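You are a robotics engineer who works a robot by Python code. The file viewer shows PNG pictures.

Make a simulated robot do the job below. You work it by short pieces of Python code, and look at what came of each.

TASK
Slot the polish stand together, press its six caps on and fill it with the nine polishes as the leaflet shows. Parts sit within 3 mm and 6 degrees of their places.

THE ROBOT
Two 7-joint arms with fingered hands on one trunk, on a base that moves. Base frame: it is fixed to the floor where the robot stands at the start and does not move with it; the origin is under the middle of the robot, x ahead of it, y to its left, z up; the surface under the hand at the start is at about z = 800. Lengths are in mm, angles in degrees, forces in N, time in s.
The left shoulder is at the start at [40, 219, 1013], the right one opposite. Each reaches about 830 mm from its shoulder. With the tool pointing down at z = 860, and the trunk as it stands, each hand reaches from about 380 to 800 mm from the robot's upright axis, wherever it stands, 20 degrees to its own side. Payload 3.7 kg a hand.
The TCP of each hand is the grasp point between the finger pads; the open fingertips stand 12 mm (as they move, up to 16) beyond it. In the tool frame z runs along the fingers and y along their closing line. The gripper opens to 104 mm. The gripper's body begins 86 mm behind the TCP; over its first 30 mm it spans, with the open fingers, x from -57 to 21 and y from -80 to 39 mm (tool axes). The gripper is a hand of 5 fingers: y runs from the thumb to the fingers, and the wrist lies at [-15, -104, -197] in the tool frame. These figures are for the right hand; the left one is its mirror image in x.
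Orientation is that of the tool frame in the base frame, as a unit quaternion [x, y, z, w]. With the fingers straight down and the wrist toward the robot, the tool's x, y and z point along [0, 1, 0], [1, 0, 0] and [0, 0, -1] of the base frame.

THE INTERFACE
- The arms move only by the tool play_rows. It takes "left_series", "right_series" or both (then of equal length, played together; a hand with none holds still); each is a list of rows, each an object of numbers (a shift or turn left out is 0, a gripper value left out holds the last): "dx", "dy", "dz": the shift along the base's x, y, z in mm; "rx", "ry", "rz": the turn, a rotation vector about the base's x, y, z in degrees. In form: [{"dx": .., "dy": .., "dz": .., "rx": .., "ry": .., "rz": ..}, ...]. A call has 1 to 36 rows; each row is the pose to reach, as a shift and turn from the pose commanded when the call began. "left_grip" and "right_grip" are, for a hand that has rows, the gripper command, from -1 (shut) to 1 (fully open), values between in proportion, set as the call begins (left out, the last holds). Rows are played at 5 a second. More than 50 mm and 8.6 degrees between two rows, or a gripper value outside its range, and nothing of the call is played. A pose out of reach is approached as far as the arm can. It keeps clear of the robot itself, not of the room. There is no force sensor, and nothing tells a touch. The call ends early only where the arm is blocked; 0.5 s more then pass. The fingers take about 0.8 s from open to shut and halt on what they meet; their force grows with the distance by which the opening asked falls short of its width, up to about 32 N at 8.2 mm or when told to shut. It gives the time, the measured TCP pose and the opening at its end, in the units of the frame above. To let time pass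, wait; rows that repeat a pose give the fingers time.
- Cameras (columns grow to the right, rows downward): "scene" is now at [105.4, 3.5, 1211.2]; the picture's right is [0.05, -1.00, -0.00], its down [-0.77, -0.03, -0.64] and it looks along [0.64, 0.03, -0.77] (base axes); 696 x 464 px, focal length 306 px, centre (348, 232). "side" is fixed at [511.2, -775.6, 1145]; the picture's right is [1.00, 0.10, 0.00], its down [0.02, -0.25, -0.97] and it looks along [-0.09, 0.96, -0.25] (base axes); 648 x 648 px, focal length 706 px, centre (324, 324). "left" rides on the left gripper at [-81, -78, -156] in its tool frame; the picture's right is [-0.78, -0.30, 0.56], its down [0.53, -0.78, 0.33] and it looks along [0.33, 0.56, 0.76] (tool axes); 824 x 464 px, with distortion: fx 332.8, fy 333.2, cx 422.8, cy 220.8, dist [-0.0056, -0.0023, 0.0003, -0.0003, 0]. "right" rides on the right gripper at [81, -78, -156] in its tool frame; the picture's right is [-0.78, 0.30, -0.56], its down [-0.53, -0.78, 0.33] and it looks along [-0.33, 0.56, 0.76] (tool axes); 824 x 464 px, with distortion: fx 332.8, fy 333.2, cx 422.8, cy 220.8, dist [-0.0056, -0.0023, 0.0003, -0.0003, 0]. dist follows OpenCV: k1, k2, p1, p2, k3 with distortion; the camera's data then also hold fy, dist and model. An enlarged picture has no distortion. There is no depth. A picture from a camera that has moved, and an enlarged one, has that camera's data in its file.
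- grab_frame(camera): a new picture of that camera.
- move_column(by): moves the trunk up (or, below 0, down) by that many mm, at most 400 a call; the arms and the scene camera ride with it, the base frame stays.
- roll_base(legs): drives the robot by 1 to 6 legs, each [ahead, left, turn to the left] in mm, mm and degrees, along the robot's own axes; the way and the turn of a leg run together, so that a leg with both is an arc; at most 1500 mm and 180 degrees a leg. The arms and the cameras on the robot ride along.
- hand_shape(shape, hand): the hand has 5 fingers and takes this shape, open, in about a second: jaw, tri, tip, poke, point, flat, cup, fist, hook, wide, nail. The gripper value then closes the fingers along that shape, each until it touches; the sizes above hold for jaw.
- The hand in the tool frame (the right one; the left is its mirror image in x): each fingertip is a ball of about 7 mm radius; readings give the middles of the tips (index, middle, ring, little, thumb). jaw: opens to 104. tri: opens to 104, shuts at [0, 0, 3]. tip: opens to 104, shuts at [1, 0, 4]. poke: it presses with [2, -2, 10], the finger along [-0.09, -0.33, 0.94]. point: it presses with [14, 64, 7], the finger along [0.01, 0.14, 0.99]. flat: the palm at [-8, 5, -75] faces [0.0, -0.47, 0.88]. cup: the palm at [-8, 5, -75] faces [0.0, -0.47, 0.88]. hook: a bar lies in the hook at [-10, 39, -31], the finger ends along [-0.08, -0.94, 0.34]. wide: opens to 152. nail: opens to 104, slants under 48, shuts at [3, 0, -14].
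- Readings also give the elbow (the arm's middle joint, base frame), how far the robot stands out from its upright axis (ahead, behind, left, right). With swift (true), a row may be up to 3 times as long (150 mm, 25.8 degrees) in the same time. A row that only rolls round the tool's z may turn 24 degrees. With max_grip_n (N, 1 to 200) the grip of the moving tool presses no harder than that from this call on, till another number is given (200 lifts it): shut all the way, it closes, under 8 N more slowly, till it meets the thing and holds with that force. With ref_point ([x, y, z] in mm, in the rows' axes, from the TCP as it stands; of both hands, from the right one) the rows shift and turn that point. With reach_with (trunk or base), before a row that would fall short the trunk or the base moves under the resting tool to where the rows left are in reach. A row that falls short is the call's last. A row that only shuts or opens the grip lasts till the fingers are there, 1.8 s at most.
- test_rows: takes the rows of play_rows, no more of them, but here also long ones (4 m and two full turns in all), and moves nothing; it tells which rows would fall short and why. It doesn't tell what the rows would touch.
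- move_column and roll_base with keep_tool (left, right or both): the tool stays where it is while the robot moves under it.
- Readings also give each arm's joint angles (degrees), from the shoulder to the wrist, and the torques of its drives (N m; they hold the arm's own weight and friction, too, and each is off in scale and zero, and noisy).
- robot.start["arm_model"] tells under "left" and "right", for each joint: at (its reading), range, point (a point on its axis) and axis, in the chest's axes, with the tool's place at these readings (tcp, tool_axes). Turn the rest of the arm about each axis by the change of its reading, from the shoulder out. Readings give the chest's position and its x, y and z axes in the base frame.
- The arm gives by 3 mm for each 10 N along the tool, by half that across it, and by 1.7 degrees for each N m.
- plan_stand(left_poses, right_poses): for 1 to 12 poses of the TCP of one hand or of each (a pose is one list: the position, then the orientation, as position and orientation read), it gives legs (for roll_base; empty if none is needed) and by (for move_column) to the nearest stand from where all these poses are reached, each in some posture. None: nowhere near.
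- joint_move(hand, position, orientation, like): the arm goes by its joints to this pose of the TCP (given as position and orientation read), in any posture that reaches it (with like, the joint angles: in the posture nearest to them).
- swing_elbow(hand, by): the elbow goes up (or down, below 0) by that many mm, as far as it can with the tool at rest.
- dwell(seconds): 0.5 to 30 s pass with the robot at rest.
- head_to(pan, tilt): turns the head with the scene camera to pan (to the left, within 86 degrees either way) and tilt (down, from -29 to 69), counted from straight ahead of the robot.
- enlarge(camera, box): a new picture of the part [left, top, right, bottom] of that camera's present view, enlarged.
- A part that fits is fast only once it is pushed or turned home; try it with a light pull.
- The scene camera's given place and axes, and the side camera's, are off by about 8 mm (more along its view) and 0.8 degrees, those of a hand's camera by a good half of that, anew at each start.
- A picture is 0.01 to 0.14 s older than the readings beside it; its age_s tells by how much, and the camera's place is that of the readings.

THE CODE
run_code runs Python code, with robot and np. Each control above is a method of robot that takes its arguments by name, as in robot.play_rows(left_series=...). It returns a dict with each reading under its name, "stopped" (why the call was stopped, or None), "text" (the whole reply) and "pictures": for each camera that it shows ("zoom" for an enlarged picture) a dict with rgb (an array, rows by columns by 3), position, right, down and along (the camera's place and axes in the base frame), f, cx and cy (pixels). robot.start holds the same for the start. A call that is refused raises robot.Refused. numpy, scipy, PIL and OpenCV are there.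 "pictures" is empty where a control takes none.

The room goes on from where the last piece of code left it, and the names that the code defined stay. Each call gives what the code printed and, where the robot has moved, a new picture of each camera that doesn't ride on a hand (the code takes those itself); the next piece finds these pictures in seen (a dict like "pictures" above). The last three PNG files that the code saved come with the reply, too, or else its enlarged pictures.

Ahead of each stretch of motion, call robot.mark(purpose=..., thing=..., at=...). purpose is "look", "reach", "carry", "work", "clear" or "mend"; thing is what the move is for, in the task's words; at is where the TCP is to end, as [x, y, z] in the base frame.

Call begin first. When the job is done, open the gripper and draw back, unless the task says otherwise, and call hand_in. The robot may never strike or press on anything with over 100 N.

Request:
begin()

```text
The code runs in /workdir/runs/start0.
time_s: 0.0
left_position: [532.3, 212.1, 1023.7]
left_orientation: [0.707, 0.707, -0.001, -0.001]
left_width: 103.4
left_shape: jaw
left_fingertips: [[-6.1, 58.5, 3.0], [11.2, 58.7, 4.4], [27.6, 59.0, -0.3], [42.9, 57.3, -19.3], [0.0, -58.6, 2.3]]
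left_joint angles: [84.9, 33.9, -39.1, 95.6, 55.5, -113.1, 38.7]
left_joint torques: [19.87, 0.5, 5.58, 1.2, -0.59, 0.86, 0.08]
left_elbow: [311.3, 386.6, 1003.4]
right_position: [404.3, -215.5, 1038.9]
right_orientation: [0.707, 0.707, 0.0, -0.001]
right_width: 103.7
right_shape: jaw
right_fingertips: [[6.4, 57.4, 2.4], [-10.7, 58.8, 3.8], [-27.9, 58.8, 0.3], [-43.2, 56.8, -18.9], [-0.1, -59.2, 2.3]]
right_joint angles: [96.5, 49.9, -47.0, 119.5, -98.7, 115.1, -119.7]
right_joint torques: [11.0, -0.69, 3.89, -1.61, -0.67, -0.37, 0.0]
right_elbow: [255.0, -453.2, 1050.2]
trunk travel left (down, up): [-250.0, 221.0]
robot x, y, heading: [0.2, -0.2, -0.5]
stands out: [609.0, 419.0, 465.0, 529.0]
chest position: [2.2, 1.0, 1012.6]
chest axes: [[1.0, 0.0, -0.0016], [0.0, 1.0, 0.0002], [0.0016, -0.0002, 1.0]]
head pan, tilt: [2.6, 50.1]
at 0 s; pictures: scene, side
```

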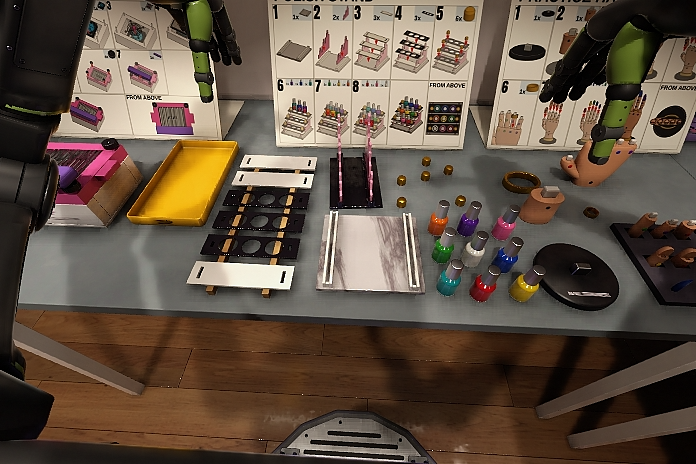

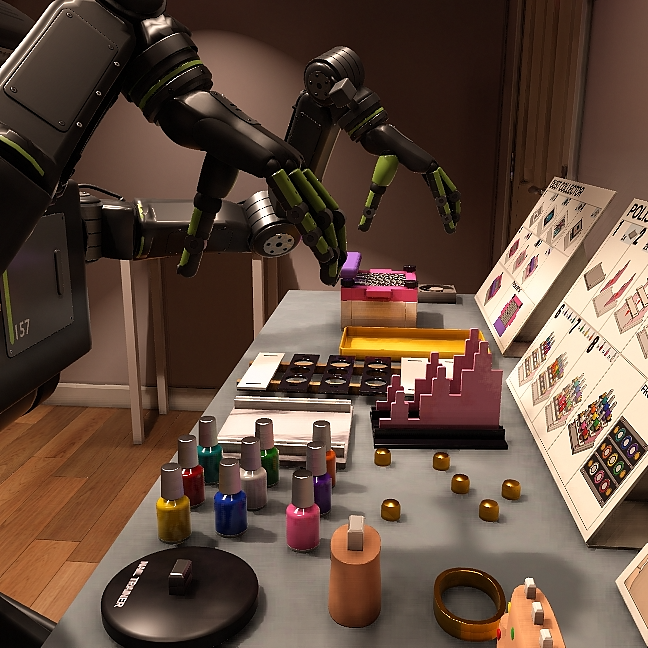

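```python
from PIL import Image
import os
def sv(p,name):
    Image.fromarray(np.asarray(p['rgb']).astype(np.uint8)).save(name)
print(robot.start.keys())
print(robot.start['arm_model'])
r=robot.enlarge(camera='scene',box=[270,0,380,80]); sv(r['pictures']['zoom'],'a.png'); print(r['text'])
r=robot.enlarge(camera='scene',box=[370,0,480,80]); sv(r['pictures']['zoom'],'b.png')
r=robot.enlarge(camera='scene',box=[270,70,380,150]); sv(r['pictures']['zoom'],'c.png')
print({k:v for k,v in r['pictures']['zoom'].items() if k!='rgb'}, r['pictures']['zoom']['rgb'].shape)
```

```text
dict_keys(['stopped', 'text', 'time_s', 'left_position', 'left_orientation', 'left_width', 'left_shape', 'left_fingertips', 'left_joint angles', 'left_joint torques', 'left_elbow', 'right_position', 'right_orientation', 'right_width', 'right_shape', 'right_fingertips', 'right_joint angles', 'right_joint torques', 'right_elbow', 'trunk travel left (down, up)', 'robot x, y, heading', 'stands out', 'chest position', 'chest axes', 'head pan, tilt', 'pictures', 'arm_model'])
{'left': {'at': [84.85, 33.92, -39.08, 95.64, 55.49, -113.09, 38.72], 'range': [[-66.0, 170.0], [-23.0, 147.0], [-147.0, 147.0], [2.0, 144.0], [-164.0, 164.0], [-115.0, 115.0], [-172.0, 172.0]], 'point': [[38.4, 150.8, 0.6], [38.4, 219.4, 0.6], [117.0, 272.5, -6.4], [308.9, 385.9, -7.8], [357.7, 342.1, 62.1], [424.5, 227.6, 210.7], [457.7, 227.6, 166.8]], 'axis': [[0.0, -1.0, 0.0002], [0.0881, 0.0002, 0.9961], [-0.8266, -0.558, 0.0732], [0.376, -0.6443, -0.6659], [-0.3356, 0.5752, -0.746], [-0.4987, -0.7803, -0.3773], [-0.6035, 0.0002, 0.7973]], 'slides': [False, False, False, False, False, False, False], 'tcp': [529.3, 212.5, 13.7], 'tool_axes': [[0.0, 1.0, -0.0003], [1.0, 0.0, 0.0022], [0.0022, -0.0003, -1.0]]}, 'right': {'at': [96.45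, 49.9, -46.97, 119.48, -98.66, 115.15, -119.7], 'range': [[-66.0, 170.0], [-23.0, 147.0], [-147.0, 147.0], [2.0, 144.0], [-164.0, 164.0], [-115.0, 115.0], [-172.0, 172.0]], 'point': [[38.4, -150.4, 0.7], [38.4, -218.9, 0.7], [99.3, -291.7, 7.7], [250.9, -452.1, 38.9], [276.2, -387.1, 104.5], [296.3, -230.5, 225.8], [329.5, -230.5, 182.0]], 'axis': [[0.0, -1.0, 0.0002], [0.1139, -0.0002, -0.9935], [0.64, -0.7649, 0.0736], [-0.6018, -0.4394, 0.6669], [0.101, 0.7865, 0.6093], [-0.6926, 0.4952, -0.5245], [0.6036, -0.0002, -0.7973]], 'slides': [False, False, False, False, False, False, False], 'tcp': [401.2, -215.6, 28.8], 'tool_axes': [[-0.0001, 1.0, -0.0003], [1.0, 0.0001, 0.0023], [0.0023, -0.0003, -1.0]]}}
5.80 times; it has an f, cx and cy of its own
{'position': array([ 105.4,    3.5, 1211.2]), 'right': array([ 4.52e-02, -9.99e-01, -3.00e-04]), 'down': array([-0.7678, -0.0345, -0.6397]), 'along': array([ 0.6391,  0.0291, -0.7686]), 'f': 1774.8, 'cx': 481.4, 'cy': 939.6, 'age_s': 0.03} (464, 696, 3)
at 0 s; pictures: a.png, b.png, c.png
```

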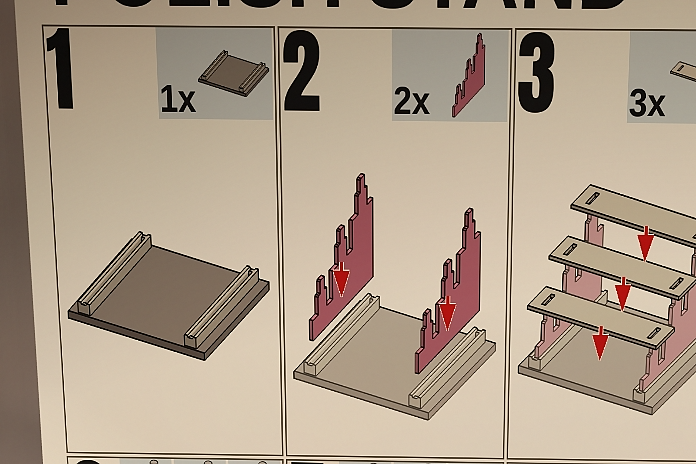

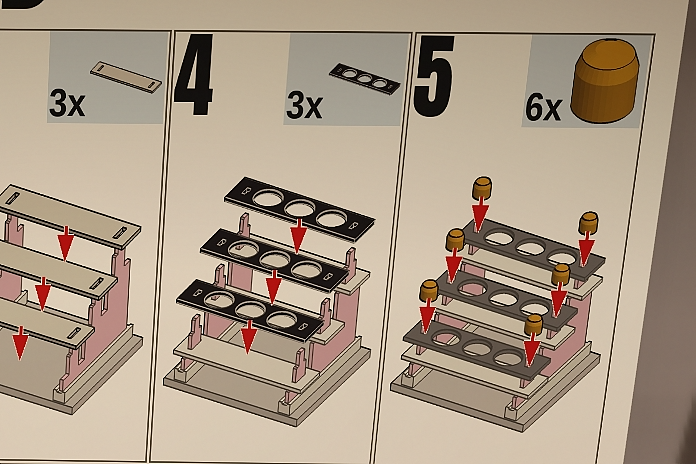

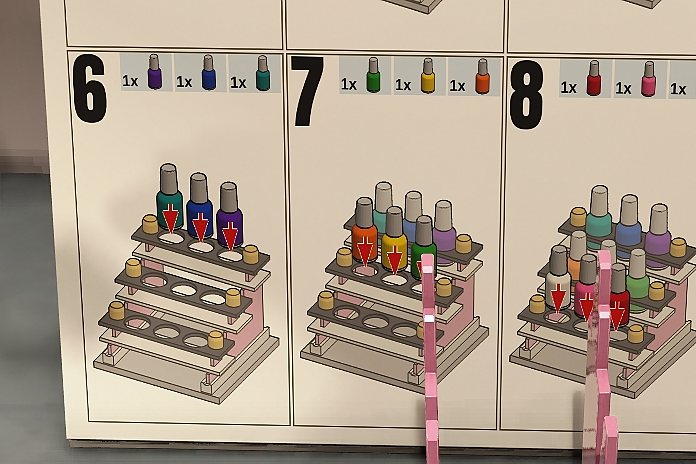

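```python
def Z(cam,box,name):
    r=robot.enlarge(camera=cam,box=box); p=r['pictures']['zoom']; sv(p,name); return p
zs={}
zs['l4']=Z('scene',[370,70,480,150],'a.png')
zs['base']=Z('scene',[305,195,440,305],'b.png')
zs['sides']=Z('scene',[300,110,440,215],'c.png')
```

```text
at 0 s; pictures: a.png, b.png, c.png
```

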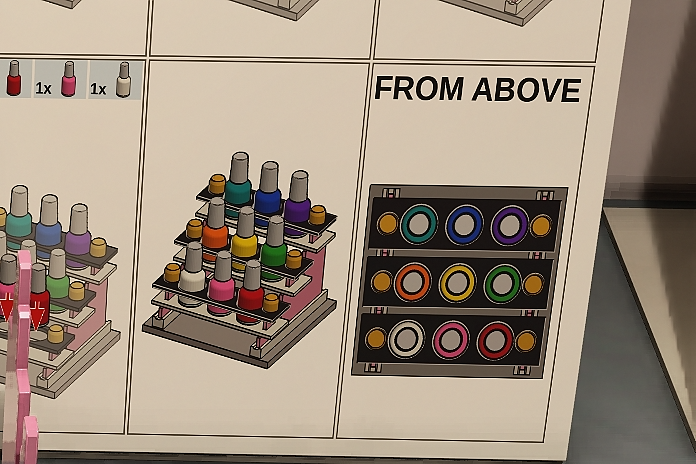

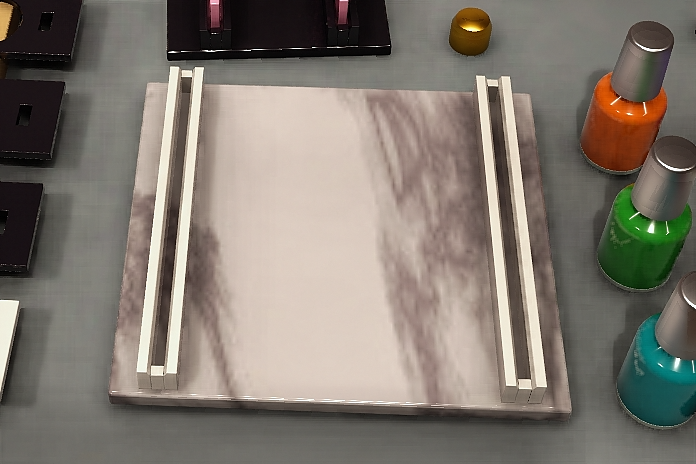

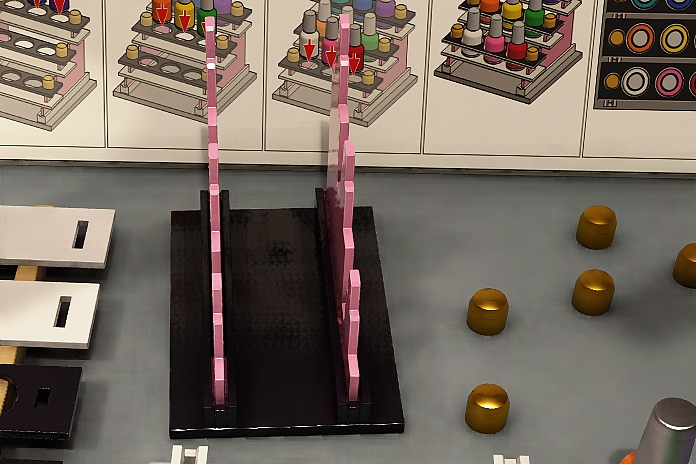

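```python
zs['sh1']=Z('scene',[180,215,320,305],'a.png')
zs['sh2']=Z('scene',[200,145,330,235],'b.png')
zs['bot']=Z('scene',[410,190,560,310],'c.png')
```

```text
at 0 s; pictures: a.png, b.png, c.png
```

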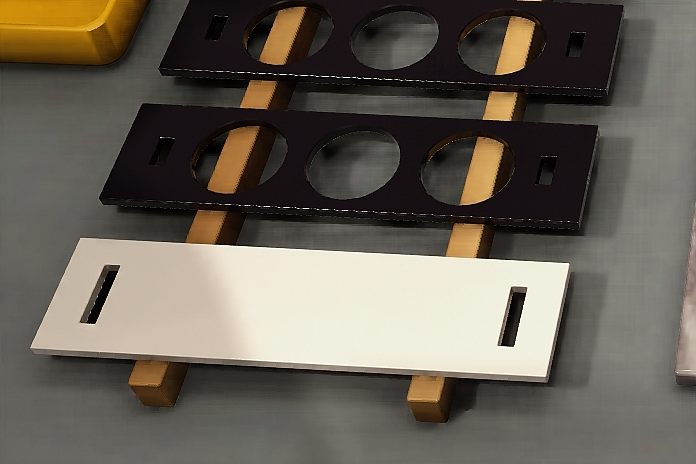

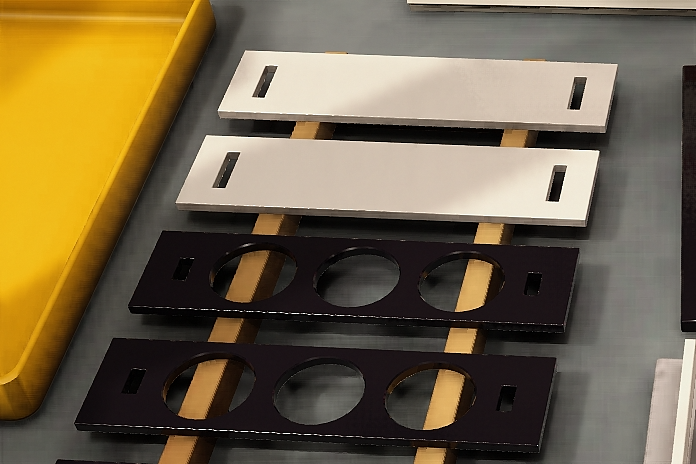

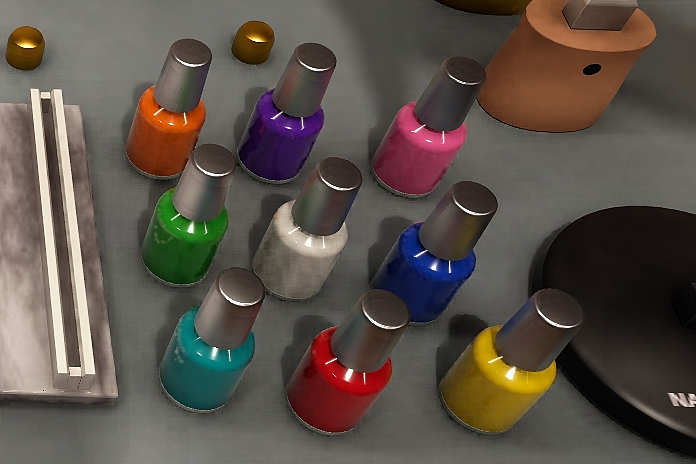

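```python
zs['s_sides']=Z('side',[360,315,520,475],'a.png')
zs['s_base']=Z('side',[205,335,375,505],'b.png')
zs['s_caps']=Z('side',[365,410,535,580],'c.png')
```

```text
at 0 s; pictures: a.png, b.png, c.png
```

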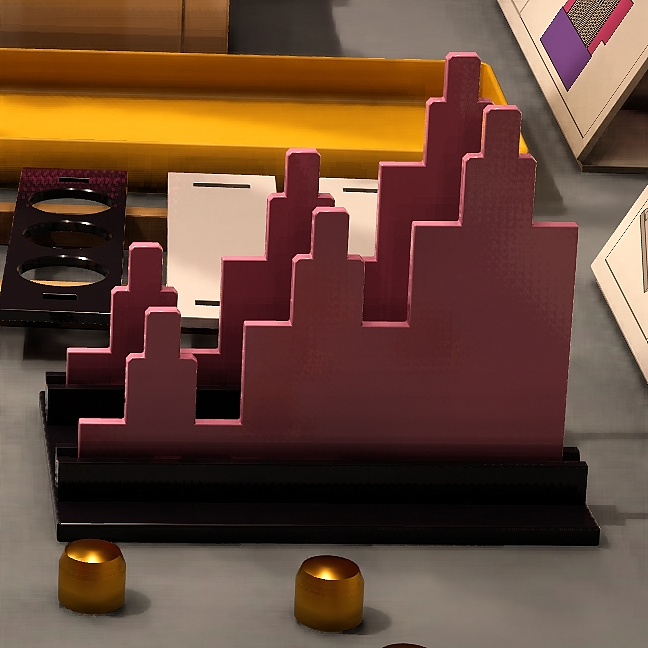

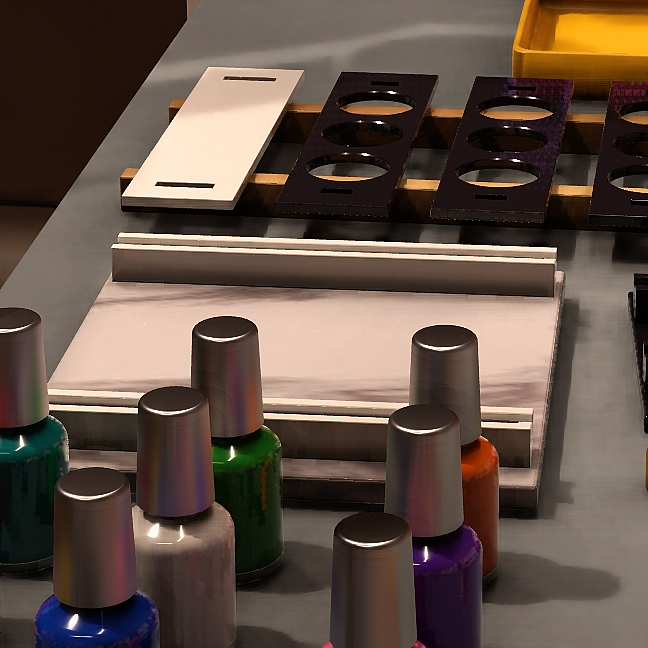

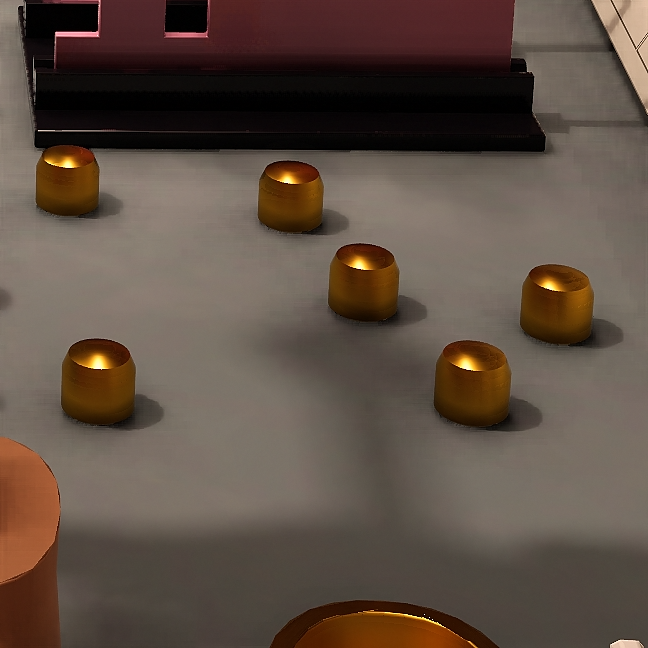

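```python
def G(cam,name=None):
    r=robot.grab_frame(camera=cam); p=r['pictures'][cam]
    if name: sv(p,name)
    return p
pl=G('left','a.png'); pr=G('right','b.png')
for p in (pl,pr): print({k:v for k,v in p.items() if k!='rgb'})
ps=G('scene'); pd=G('side')
for p in (ps,pd): print({k:v for k,v in p.items() if k!='rgb'})
```

```text
{'position': array([ 454.3,  129.7, 1179.3]), 'right': array([-0.2975, -0.7759, -0.5563]), 'down': array([-0.7769,  0.5355, -0.3312]), 'along': array([ 0.5549,  0.3336, -0.7622]), 'f': 332.8, 'cx': 422.8, 'cy': 220.8, 'fy': 333.2, 'dist': array([-0.0056, -0.0023,  0.0003, -0.0003,  0.    ]), 'model': 'radial', 'age_s': 0.034}
{'position': array([ 327.8, -136. , 1196.3]), 'right': array([ 0.2962, -0.7766,  0.5561]), 'down': array([-0.7773, -0.5343, -0.3323]), 'along': array([ 0.5551, -0.3338, -0.7618]), 'f': 332.8, 'cx': 422.8, 'cy': 220.8, 'fy': 333.2, 'dist': array([-0.0056, -0.0023,  0.0003, -0.0003,  0.    ]), 'model': 'radial', 'age_s': 0.034}
{'position': array([ 105.4,    3.5, 1211.2]), 'right': array([ 4.52e-02, -9.99e-01, -3.00e-04]), 'down': array([-0.7678, -0.0345, -0.6397]), 'along': array([ 0.6391,  0.0291, -0.7686]), 'f': 306.0, 'cx': 348.0, 'cy': 232.0, 'age_s': 0.03}
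{'position': array([ 511.2, -775.6, 1145. ]), 'right': array([0.9953, 0.0966, 0.    ]), 'down': array([ 0.024 , -0.2472, -0.9687]), 'along': array([-0.0936,  0.9641, -0.2484]), 'f': 706.2, 'cx': 324.0, 'cy': 324.0, 'age_s': 0.105}
at 0 s; pictures: a.png, b.png
```

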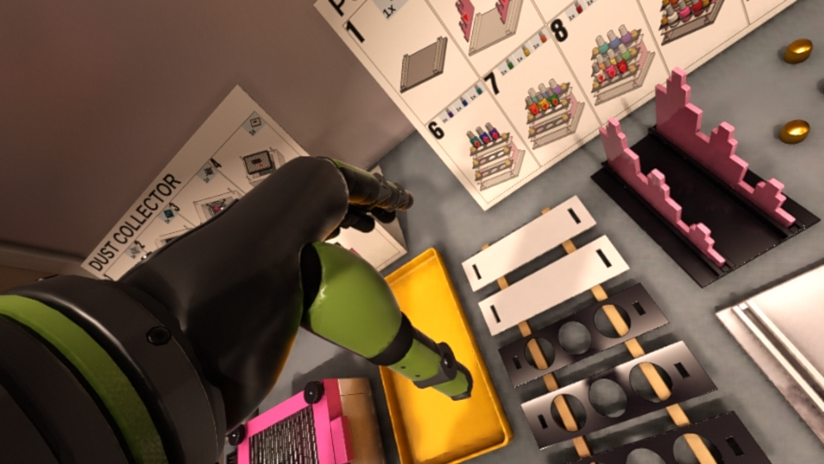

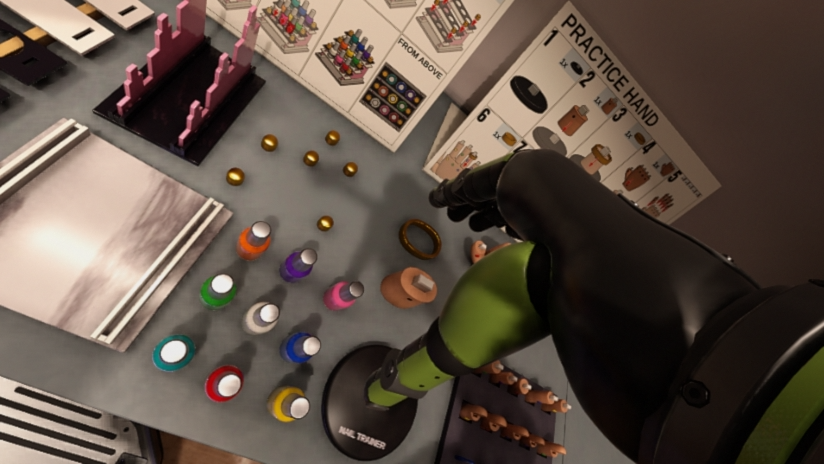

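```python
def ray(p,u,v):
    d=np.array(p['along'])+np.array(p['right'])*(u-p['cx'])/p['f']+np.array(p['down'])*(v-p['cy'])/p.get('fy',p['f'])
    return np.array(p['position'],float), d/np.linalg.norm(d)
def onz(p,u,v,z):
    o,d=ray(p,u,v); return o+d*(z-o[2])/d[2]
def proj(p,X):
    X=np.asarray(X,float)-p['position']; z=X@p['along']
    return np.stack([p['cx']+p['f']*(X@p['right'])/z, p['cy']+p.get('fy',p['f'])*(X@p['down'])/z],-1)
def tri(*obs):
    A=np.zeros((3,3));b=np.zeros(3)
    for p,u,v in obs:
        o,d=ray(p,u,v);M=np.eye(3)-np.outer(d,d);A+=M;b+=M@o
    X=np.linalg.solve(A,b)
    res=[np.linalg.norm(np.cross(X-ray(p,u,v)[0],ray(p,u,v)[1])) for p,u,v in obs]
    return X,np.round(res,1)
np.set_printoptions(precision=2,suppress=True,linewidth=150)
for uv in [(110,402),(571,418),(148,85),(528,95)]: print(onz(zs['base'],*uv,805))
print(tri((zs['sides'],345,18),(zs['s_sides'],502,107)))
print(tri((zs['sides'],210,20),(zs['s_sides'],462,55)))
print(tri((zs['sides'],355,275),(zs['s_sides'],162,310)))
print(tri((zs['sides'],487,395),(zs['s_caps'],67,156)))
zs['r_base']=Z('right',[0,100,250,360],'a.png')
zs['r_sides']=Z('right',[80,0,280,170],'b.png')
zs['l_sides']=Z('left',[580,55,824,295],'c.png')
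for k in ['r_base','r_sides']: print({k:v for k,v in zs[k].items() if k!='rgb'})
```

```text
[328.06  61.34 805.  ]
[ 329.07 -100.69  805.  ]
[480.95  62.13 805.  ]
[ 482.44 -100.22  805.  ]
(array([613.61, -10.86, 930.64]), array([2., 2.]))
(array([608.61,  42.87, 931.16]), array([1.9, 1.9]))
(array([523.35, -17.99, 872.65]), array([0.7, 0.7]))
(array([506.2 , -74.5 , 825.81]), array([0.1, 0.1]))
{'position': array([ 327.8, -136. , 1196.3]), 'right': array([ 0.3 , -0.78,  0.56]), 'down': array([-0.78, -0.53, -0.33]), 'along': array([ 0.56, -0.33, -0.76]), 'f': 579.4, 'cx': 777.7, 'cy': 214.0, 'age_s': 0.034}
{'position': array([ 327.8, -136. , 1196.3]), 'right': array([ 0.3 , -0.78,  0.56]), 'down': array([-0.78, -0.53, -0.33]), 'along': array([ 0.56, -0.33, -0.76]), 'f': 885.1, 'cx': 1064.0, 'cy': 595.0, 'age_s': 0.034}
at 0 s; pictures: a.png, b.png, c.png
```

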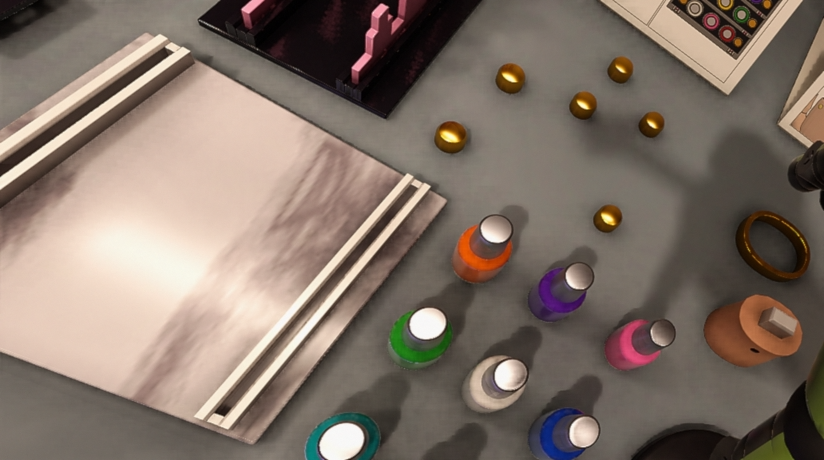

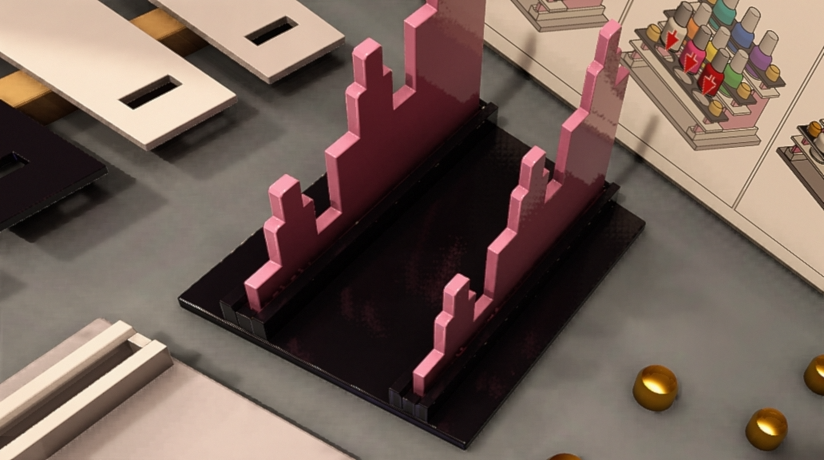

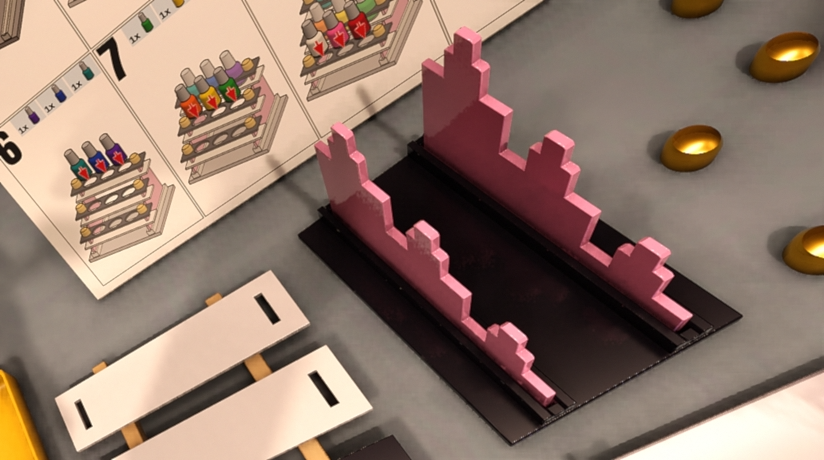

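```python
import cv2, pickle, time
from scipy.spatial.transform import Rotation as Rot
SZ={'scene':(696,464),'side':(648,648),'left':(824,464),'right':(824,464)}
def mosaic(cam,box,k=6):
    W,H=SZ[cam]; tw,th=W/k,H/k
    tiles=[]
    nx=max(1,int(np.ceil((box[2]-box[0])/(tw*0.9)))); ny=max(1,int(np.ceil((box[3]-box[1])/(th*0.9))))
    for cy_ in (np.linspace(box[1]+th/2,box[3]-th/2,ny) if ny>1 else [(box[1]+box[3])/2]):
        for cx_ in (np.linspace(box[0]+tw/2,box[2]-tw/2,nx) if nx>1 else [(box[0]+box[2])/2]):
            cx_=min(max(cx_,tw/2),W-tw/2); cy_=min(max(cy_,th/2),H-th/2)
            tiles.append(robot.enlarge(camera=cam,box=[cx_-tw/2,cy_-th/2,cx_+tw/2,cy_+th/2])['pictures']['zoom'])
    return tiles
t=time.time()
T0={}
T0['scene']=mosaic('scene',[170,90,570,315])
print(len(T0['scene']),time.time()-t,[ (q['f'],q['cx'],q['cy']) for q in T0['scene'][:3]])
T0['side']=mosaic('side',[145,315,535,560])
T0['left']=mosaic('left',[440,0,824,464])
T0['right']=mosaic('right',[0,0,420,440])
print(time.time()-t)
for c in T0: print(c,len(T0[c]),[(q['f'],q['cx'],q['cy']) for q in T0[c][:3]], T0[c][0]['position'],T0[c][-1]['position'])
sv(T0['scene'][9],'a.png')
```

```text
16 9.852315902709961 [(1836.0, 1068.0, 852.1), (1836.0, 499.8, 852.1), (1836.0, -67.8, 852.1)]
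76.45245862007141
scene 16 [(1836.0, 1068.0, 852.1), (1836.0, 499.8, 852.1), (1836.0, -67.8, 852.1)] [ 105.4    3.5 1211.2] [ 105.4    3.5 1211.2]
side 15 [(4237.5, 1074.0, 54.0), (4237.5, 651.0, 54.0), (4237.5, 228.0, 54.0)] [ 511.2 -775.6 1145. ] [ 511.2 -775.6 1145. ]
left 28 [(1957.4, -95.9, 1304.2), (1942.3, -576.2, 1298.3), (1919.2, -1046.5, 1289.7)] [ 454.3  129.7 1179.3] [ 454.3  129.7 1179.3]
right 28 [(1882.3, 2447.0, 1276.8), (1921.2, 1925.8, 1290.1), (1944.5, 1385.4, 1298.7)] [ 327.8 -136.  1196.3] [ 327.8 -136.  1196.3]
at 0 s; pictures: a.png
```

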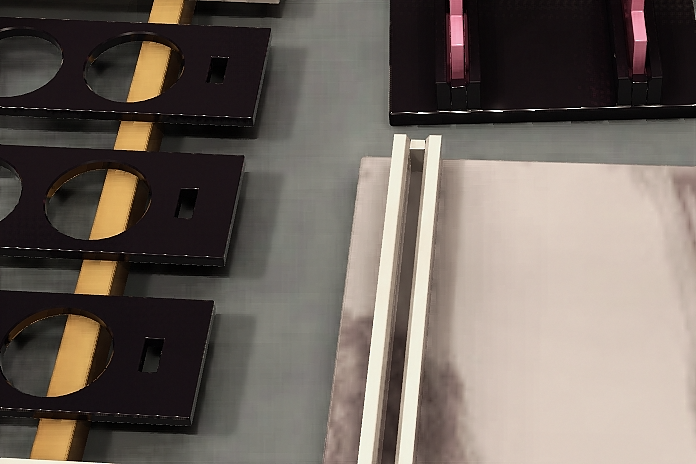

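```python
def stitch(tiles,F=None):
    F=F or max(q['f'] for q in tiles)
    ex=[]
    for q in tiles:
        h,w=q['rgb'].shape[:2]; s=F/q['f']
        ex.append([(-q['cx'])*s,(-q['cy'])*s,(w-q['cx'])*s,(h-q['cy'])*s])
    ex=np.array(ex); x0,y0=np.floor(ex[:,:2].min(0)); x1,y1=np.ceil(ex[:,2:].max(0))
    W,H=int(x1-x0),int(y1-y0)
    acc=np.zeros((H,W,3),np.float32); wt=np.zeros((H,W),np.float32)
    for q in tiles:
        h,w=q['rgb'].shape[:2]; s=F/q['f']
        M=np.array([[s,0,-q['cx']*s-x0+0.5*(s-1)],[0,s,-q['cy']*s-y0+0.5*(s-1)]])
        m=np.minimum.outer(np.minimum(np.arange(h),np.arange(h)[::-1]),np.minimum(np.arange(w),np.arange(w)[::-1])).astype(np.float32)
        m=np.clip(m,0,30)**2+1e-3
        mi=cv2.warpAffine(m,M,(W,H)); im=cv2.warpAffine(q['rgb'].astype(np.float32),M,(W,H),flags=cv2.INTER_CUBIC,borderMode=cv2.BORDER_REPLICATE)
        acc+=im*mi[...,None]; wt+=mi
    p={k:np.array(tiles[0][k],float) for k in ('position','right','down','along')}
    p.update(f=F,cx=-x0,cy=-y0,rgb=np.clip(acc/np.maximum(wt,1e-6)[...,None],0,255).astype(np.uint8))
    return p
M0={c:stitch(T0[c]) for c in T0}
for c in M0: print(c,M0[c]['rgb'].shape,M0[c]['f'],M0[c]['cx'],M0[c]['cy'])
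def crop(p,u0,v0,w,h,s=1.0,gam=1.0):
    M=np.array([[s,0,-u0*s+0.5*(s-1)],[0,s,-v0*s+0.5*(s-1)]])
    q=dict(p); im=cv2.warpAffine(p['rgb'],M,(int(w*s),int(h*s)),flags=cv2.INTER_CUBIC)
    if gam!=1: im=(255*(im/255.)**gam).astype(np.uint8)
    q.update(rgb=im,f=p['f']*s,cx=(p['cx']-u0)*s,cy=(p['cy']-v0)*s)
    if 'fy' in p: q['fy']=p['fy']*s
    return q
def cropat(p,X,w,h,s=1.0,gam=1.0):
    u,v=proj(p,X); return crop(p,round(u-w/2),round(v-h/2),w,h,s,gam)
C={}
C['d1']=cropat(M0['side'],[570,10,865],960,860,1.0,0.8); sv(C['d1'],'a.png')
C['l1']=cropat(M0['left'],[565,15,860],1500,1400,0.7,0.8); sv(C['l1'],'b.png')
C['r1']=cropat(M0['right'],[565,15,860],1200,1100,0.9,0.8); sv(C['r1'],'c.png')
pickle.dump(M0,open('M0.pkl','wb'))
```

```text
scene (1352, 2402, 3) 1836.0 1069.0 853.0
side (1470, 2340, 3) 4237.5 1074.0 54.0
left (2815, 2346, 3) 1977.1 -96.0 1340.0
right (2673, 2564, 3) 1979.3 2574.0 1343.0
at 0 s; pictures: a.png, b.png, c.png
```

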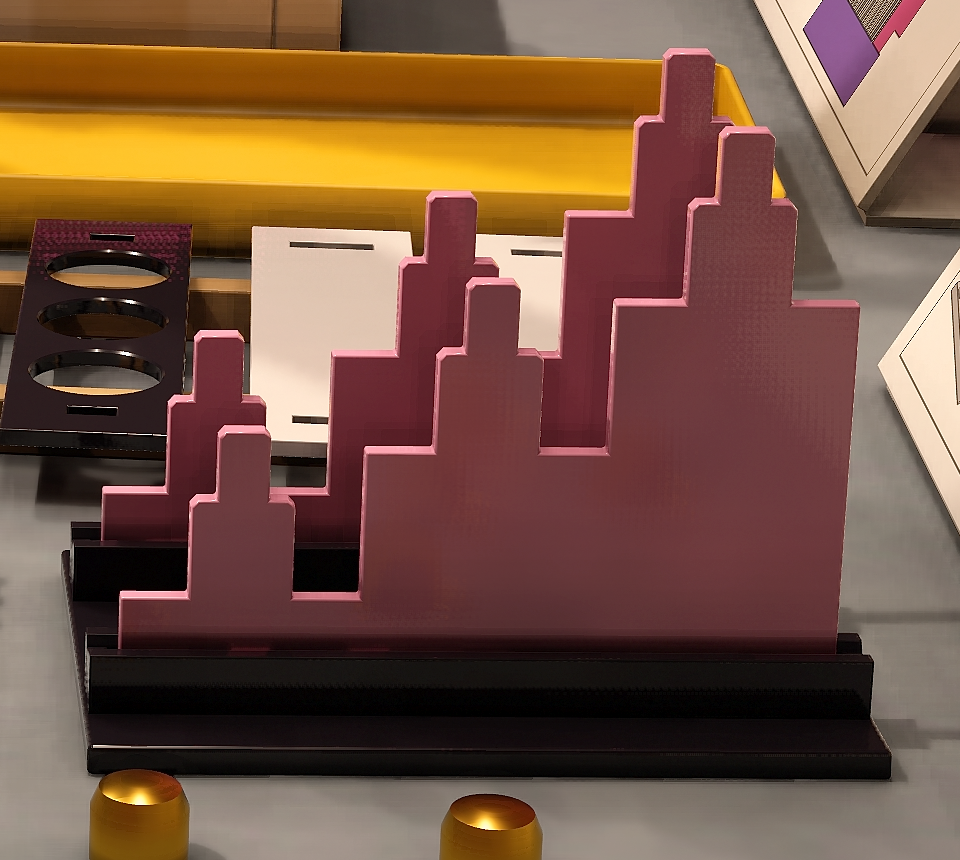

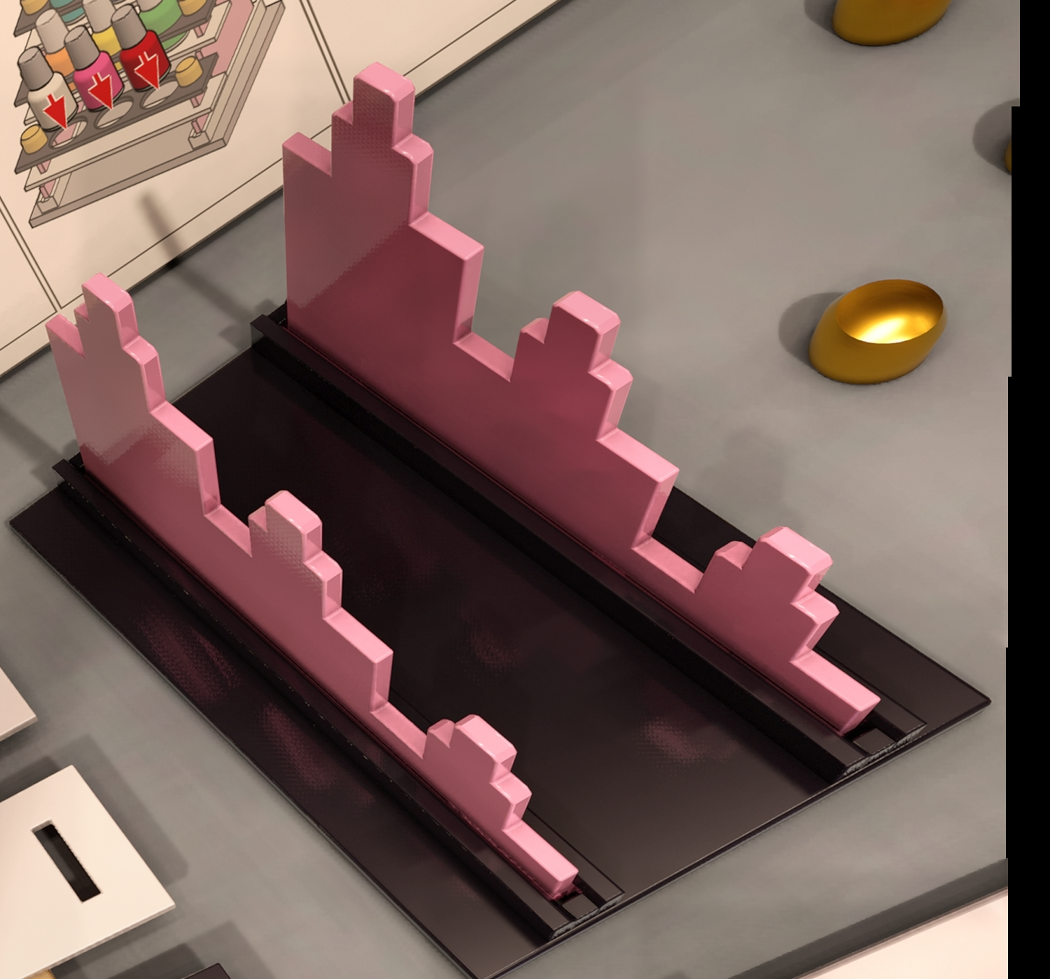

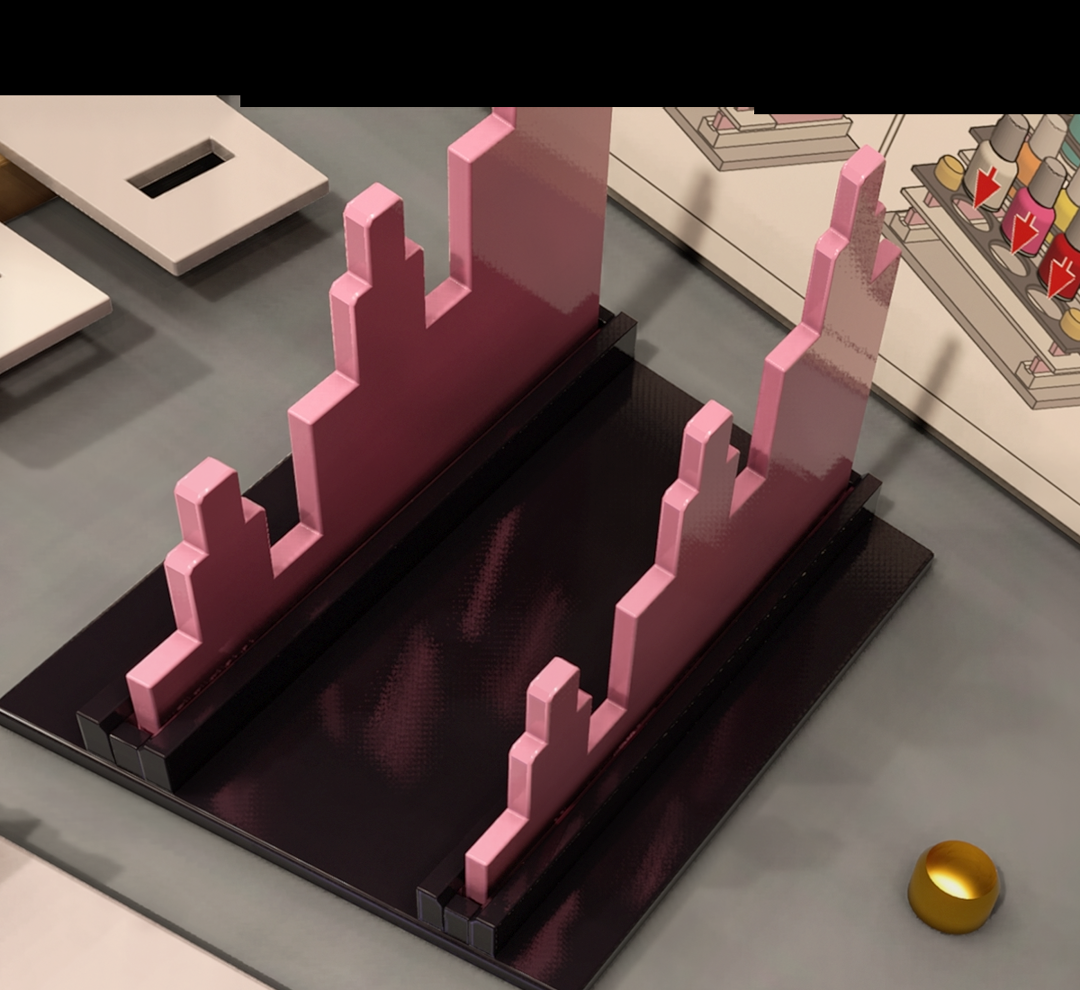

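```python
C['s2']=cropat(M0['scene'],[400,-19,808],800,640,1.3,0.9); sv(C['s2'],'a.png')
C['r2']=cropat(M0['right'],[400,-19,808],1550,1550,0.7,0.9); sv(C['r2'],'b.png')
C['d2']=cropat(M0['side'],[405,-19,812],1000,600,1.1,0.9); sv(C['d2'],'c.png')
```

```text
at 0 s; pictures: a.png, b.png, c.png
```

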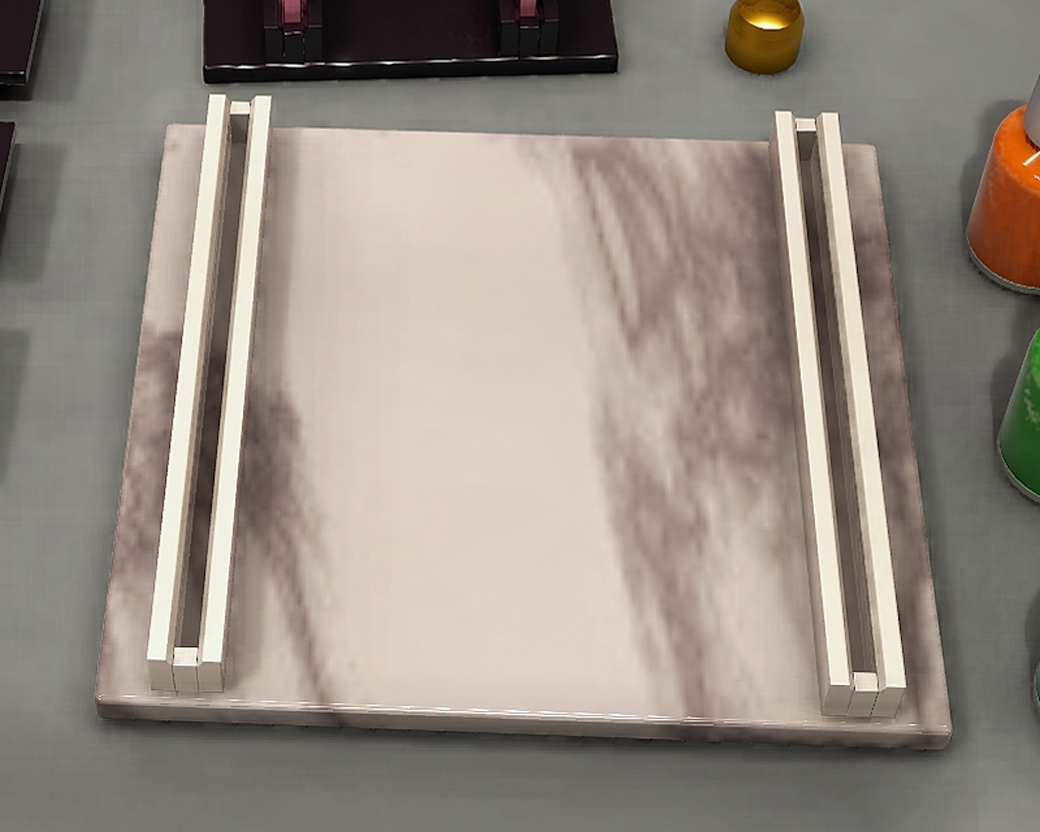

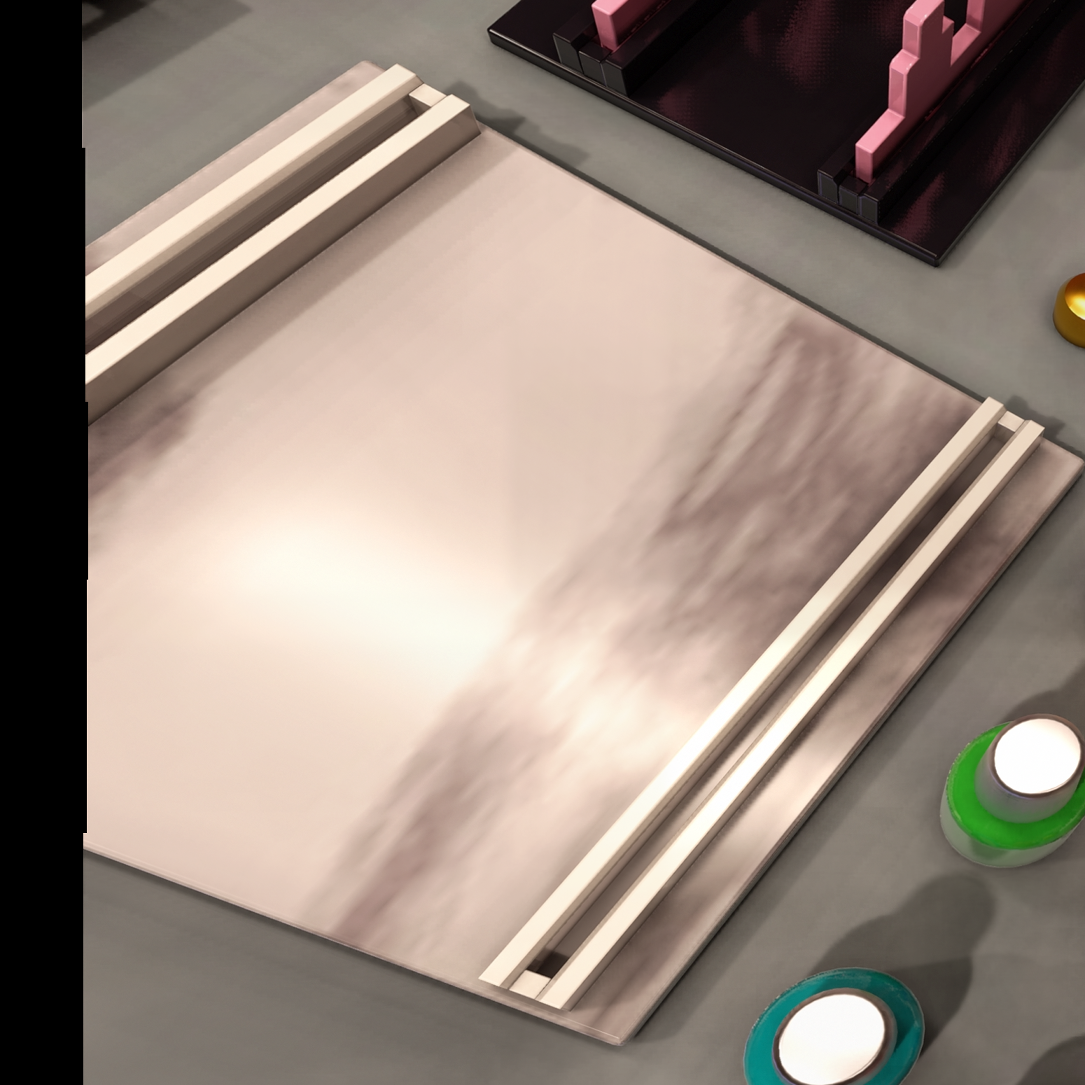

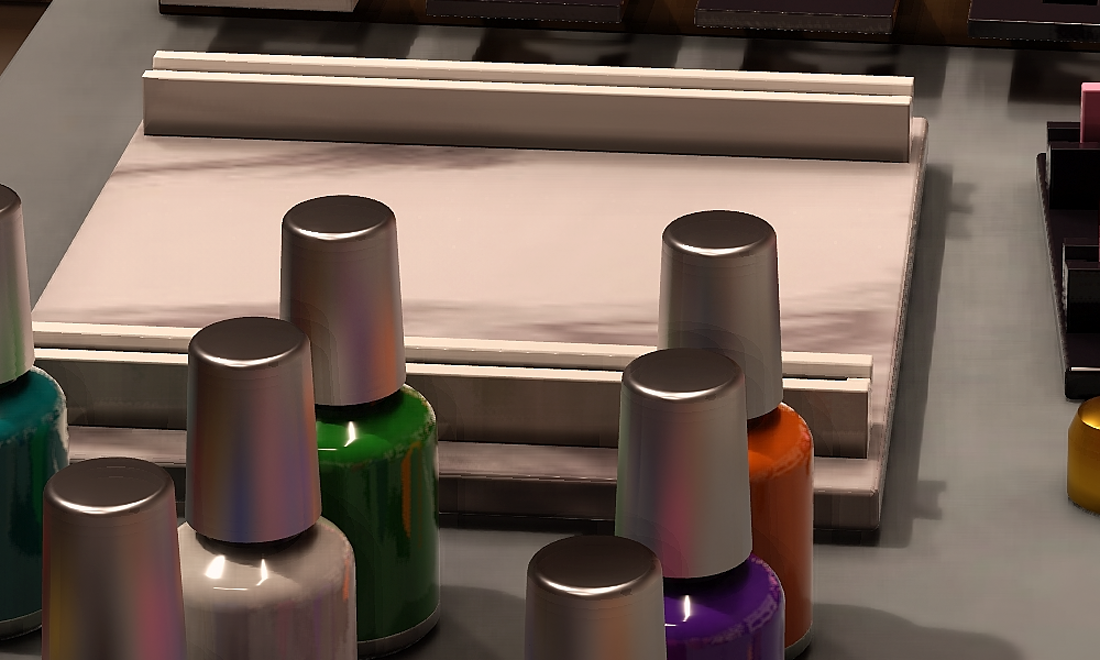

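```python
C['s3']=cropat(M0['scene'],[455,165,815],860,900,1.2,0.7); sv(C['s3'],'a.png')
C['l3']=cropat(M0['left'],[525,150,815],1750,1700,0.62,0.7); sv(C['l3'],'b.png')
C['s1']=cropat(M0['scene'],[565,10,855],500,640,1.7,0.7); sv(C['s1'],'c.png')
```

```text
at 0 s; pictures: a.png, b.png, c.png
```

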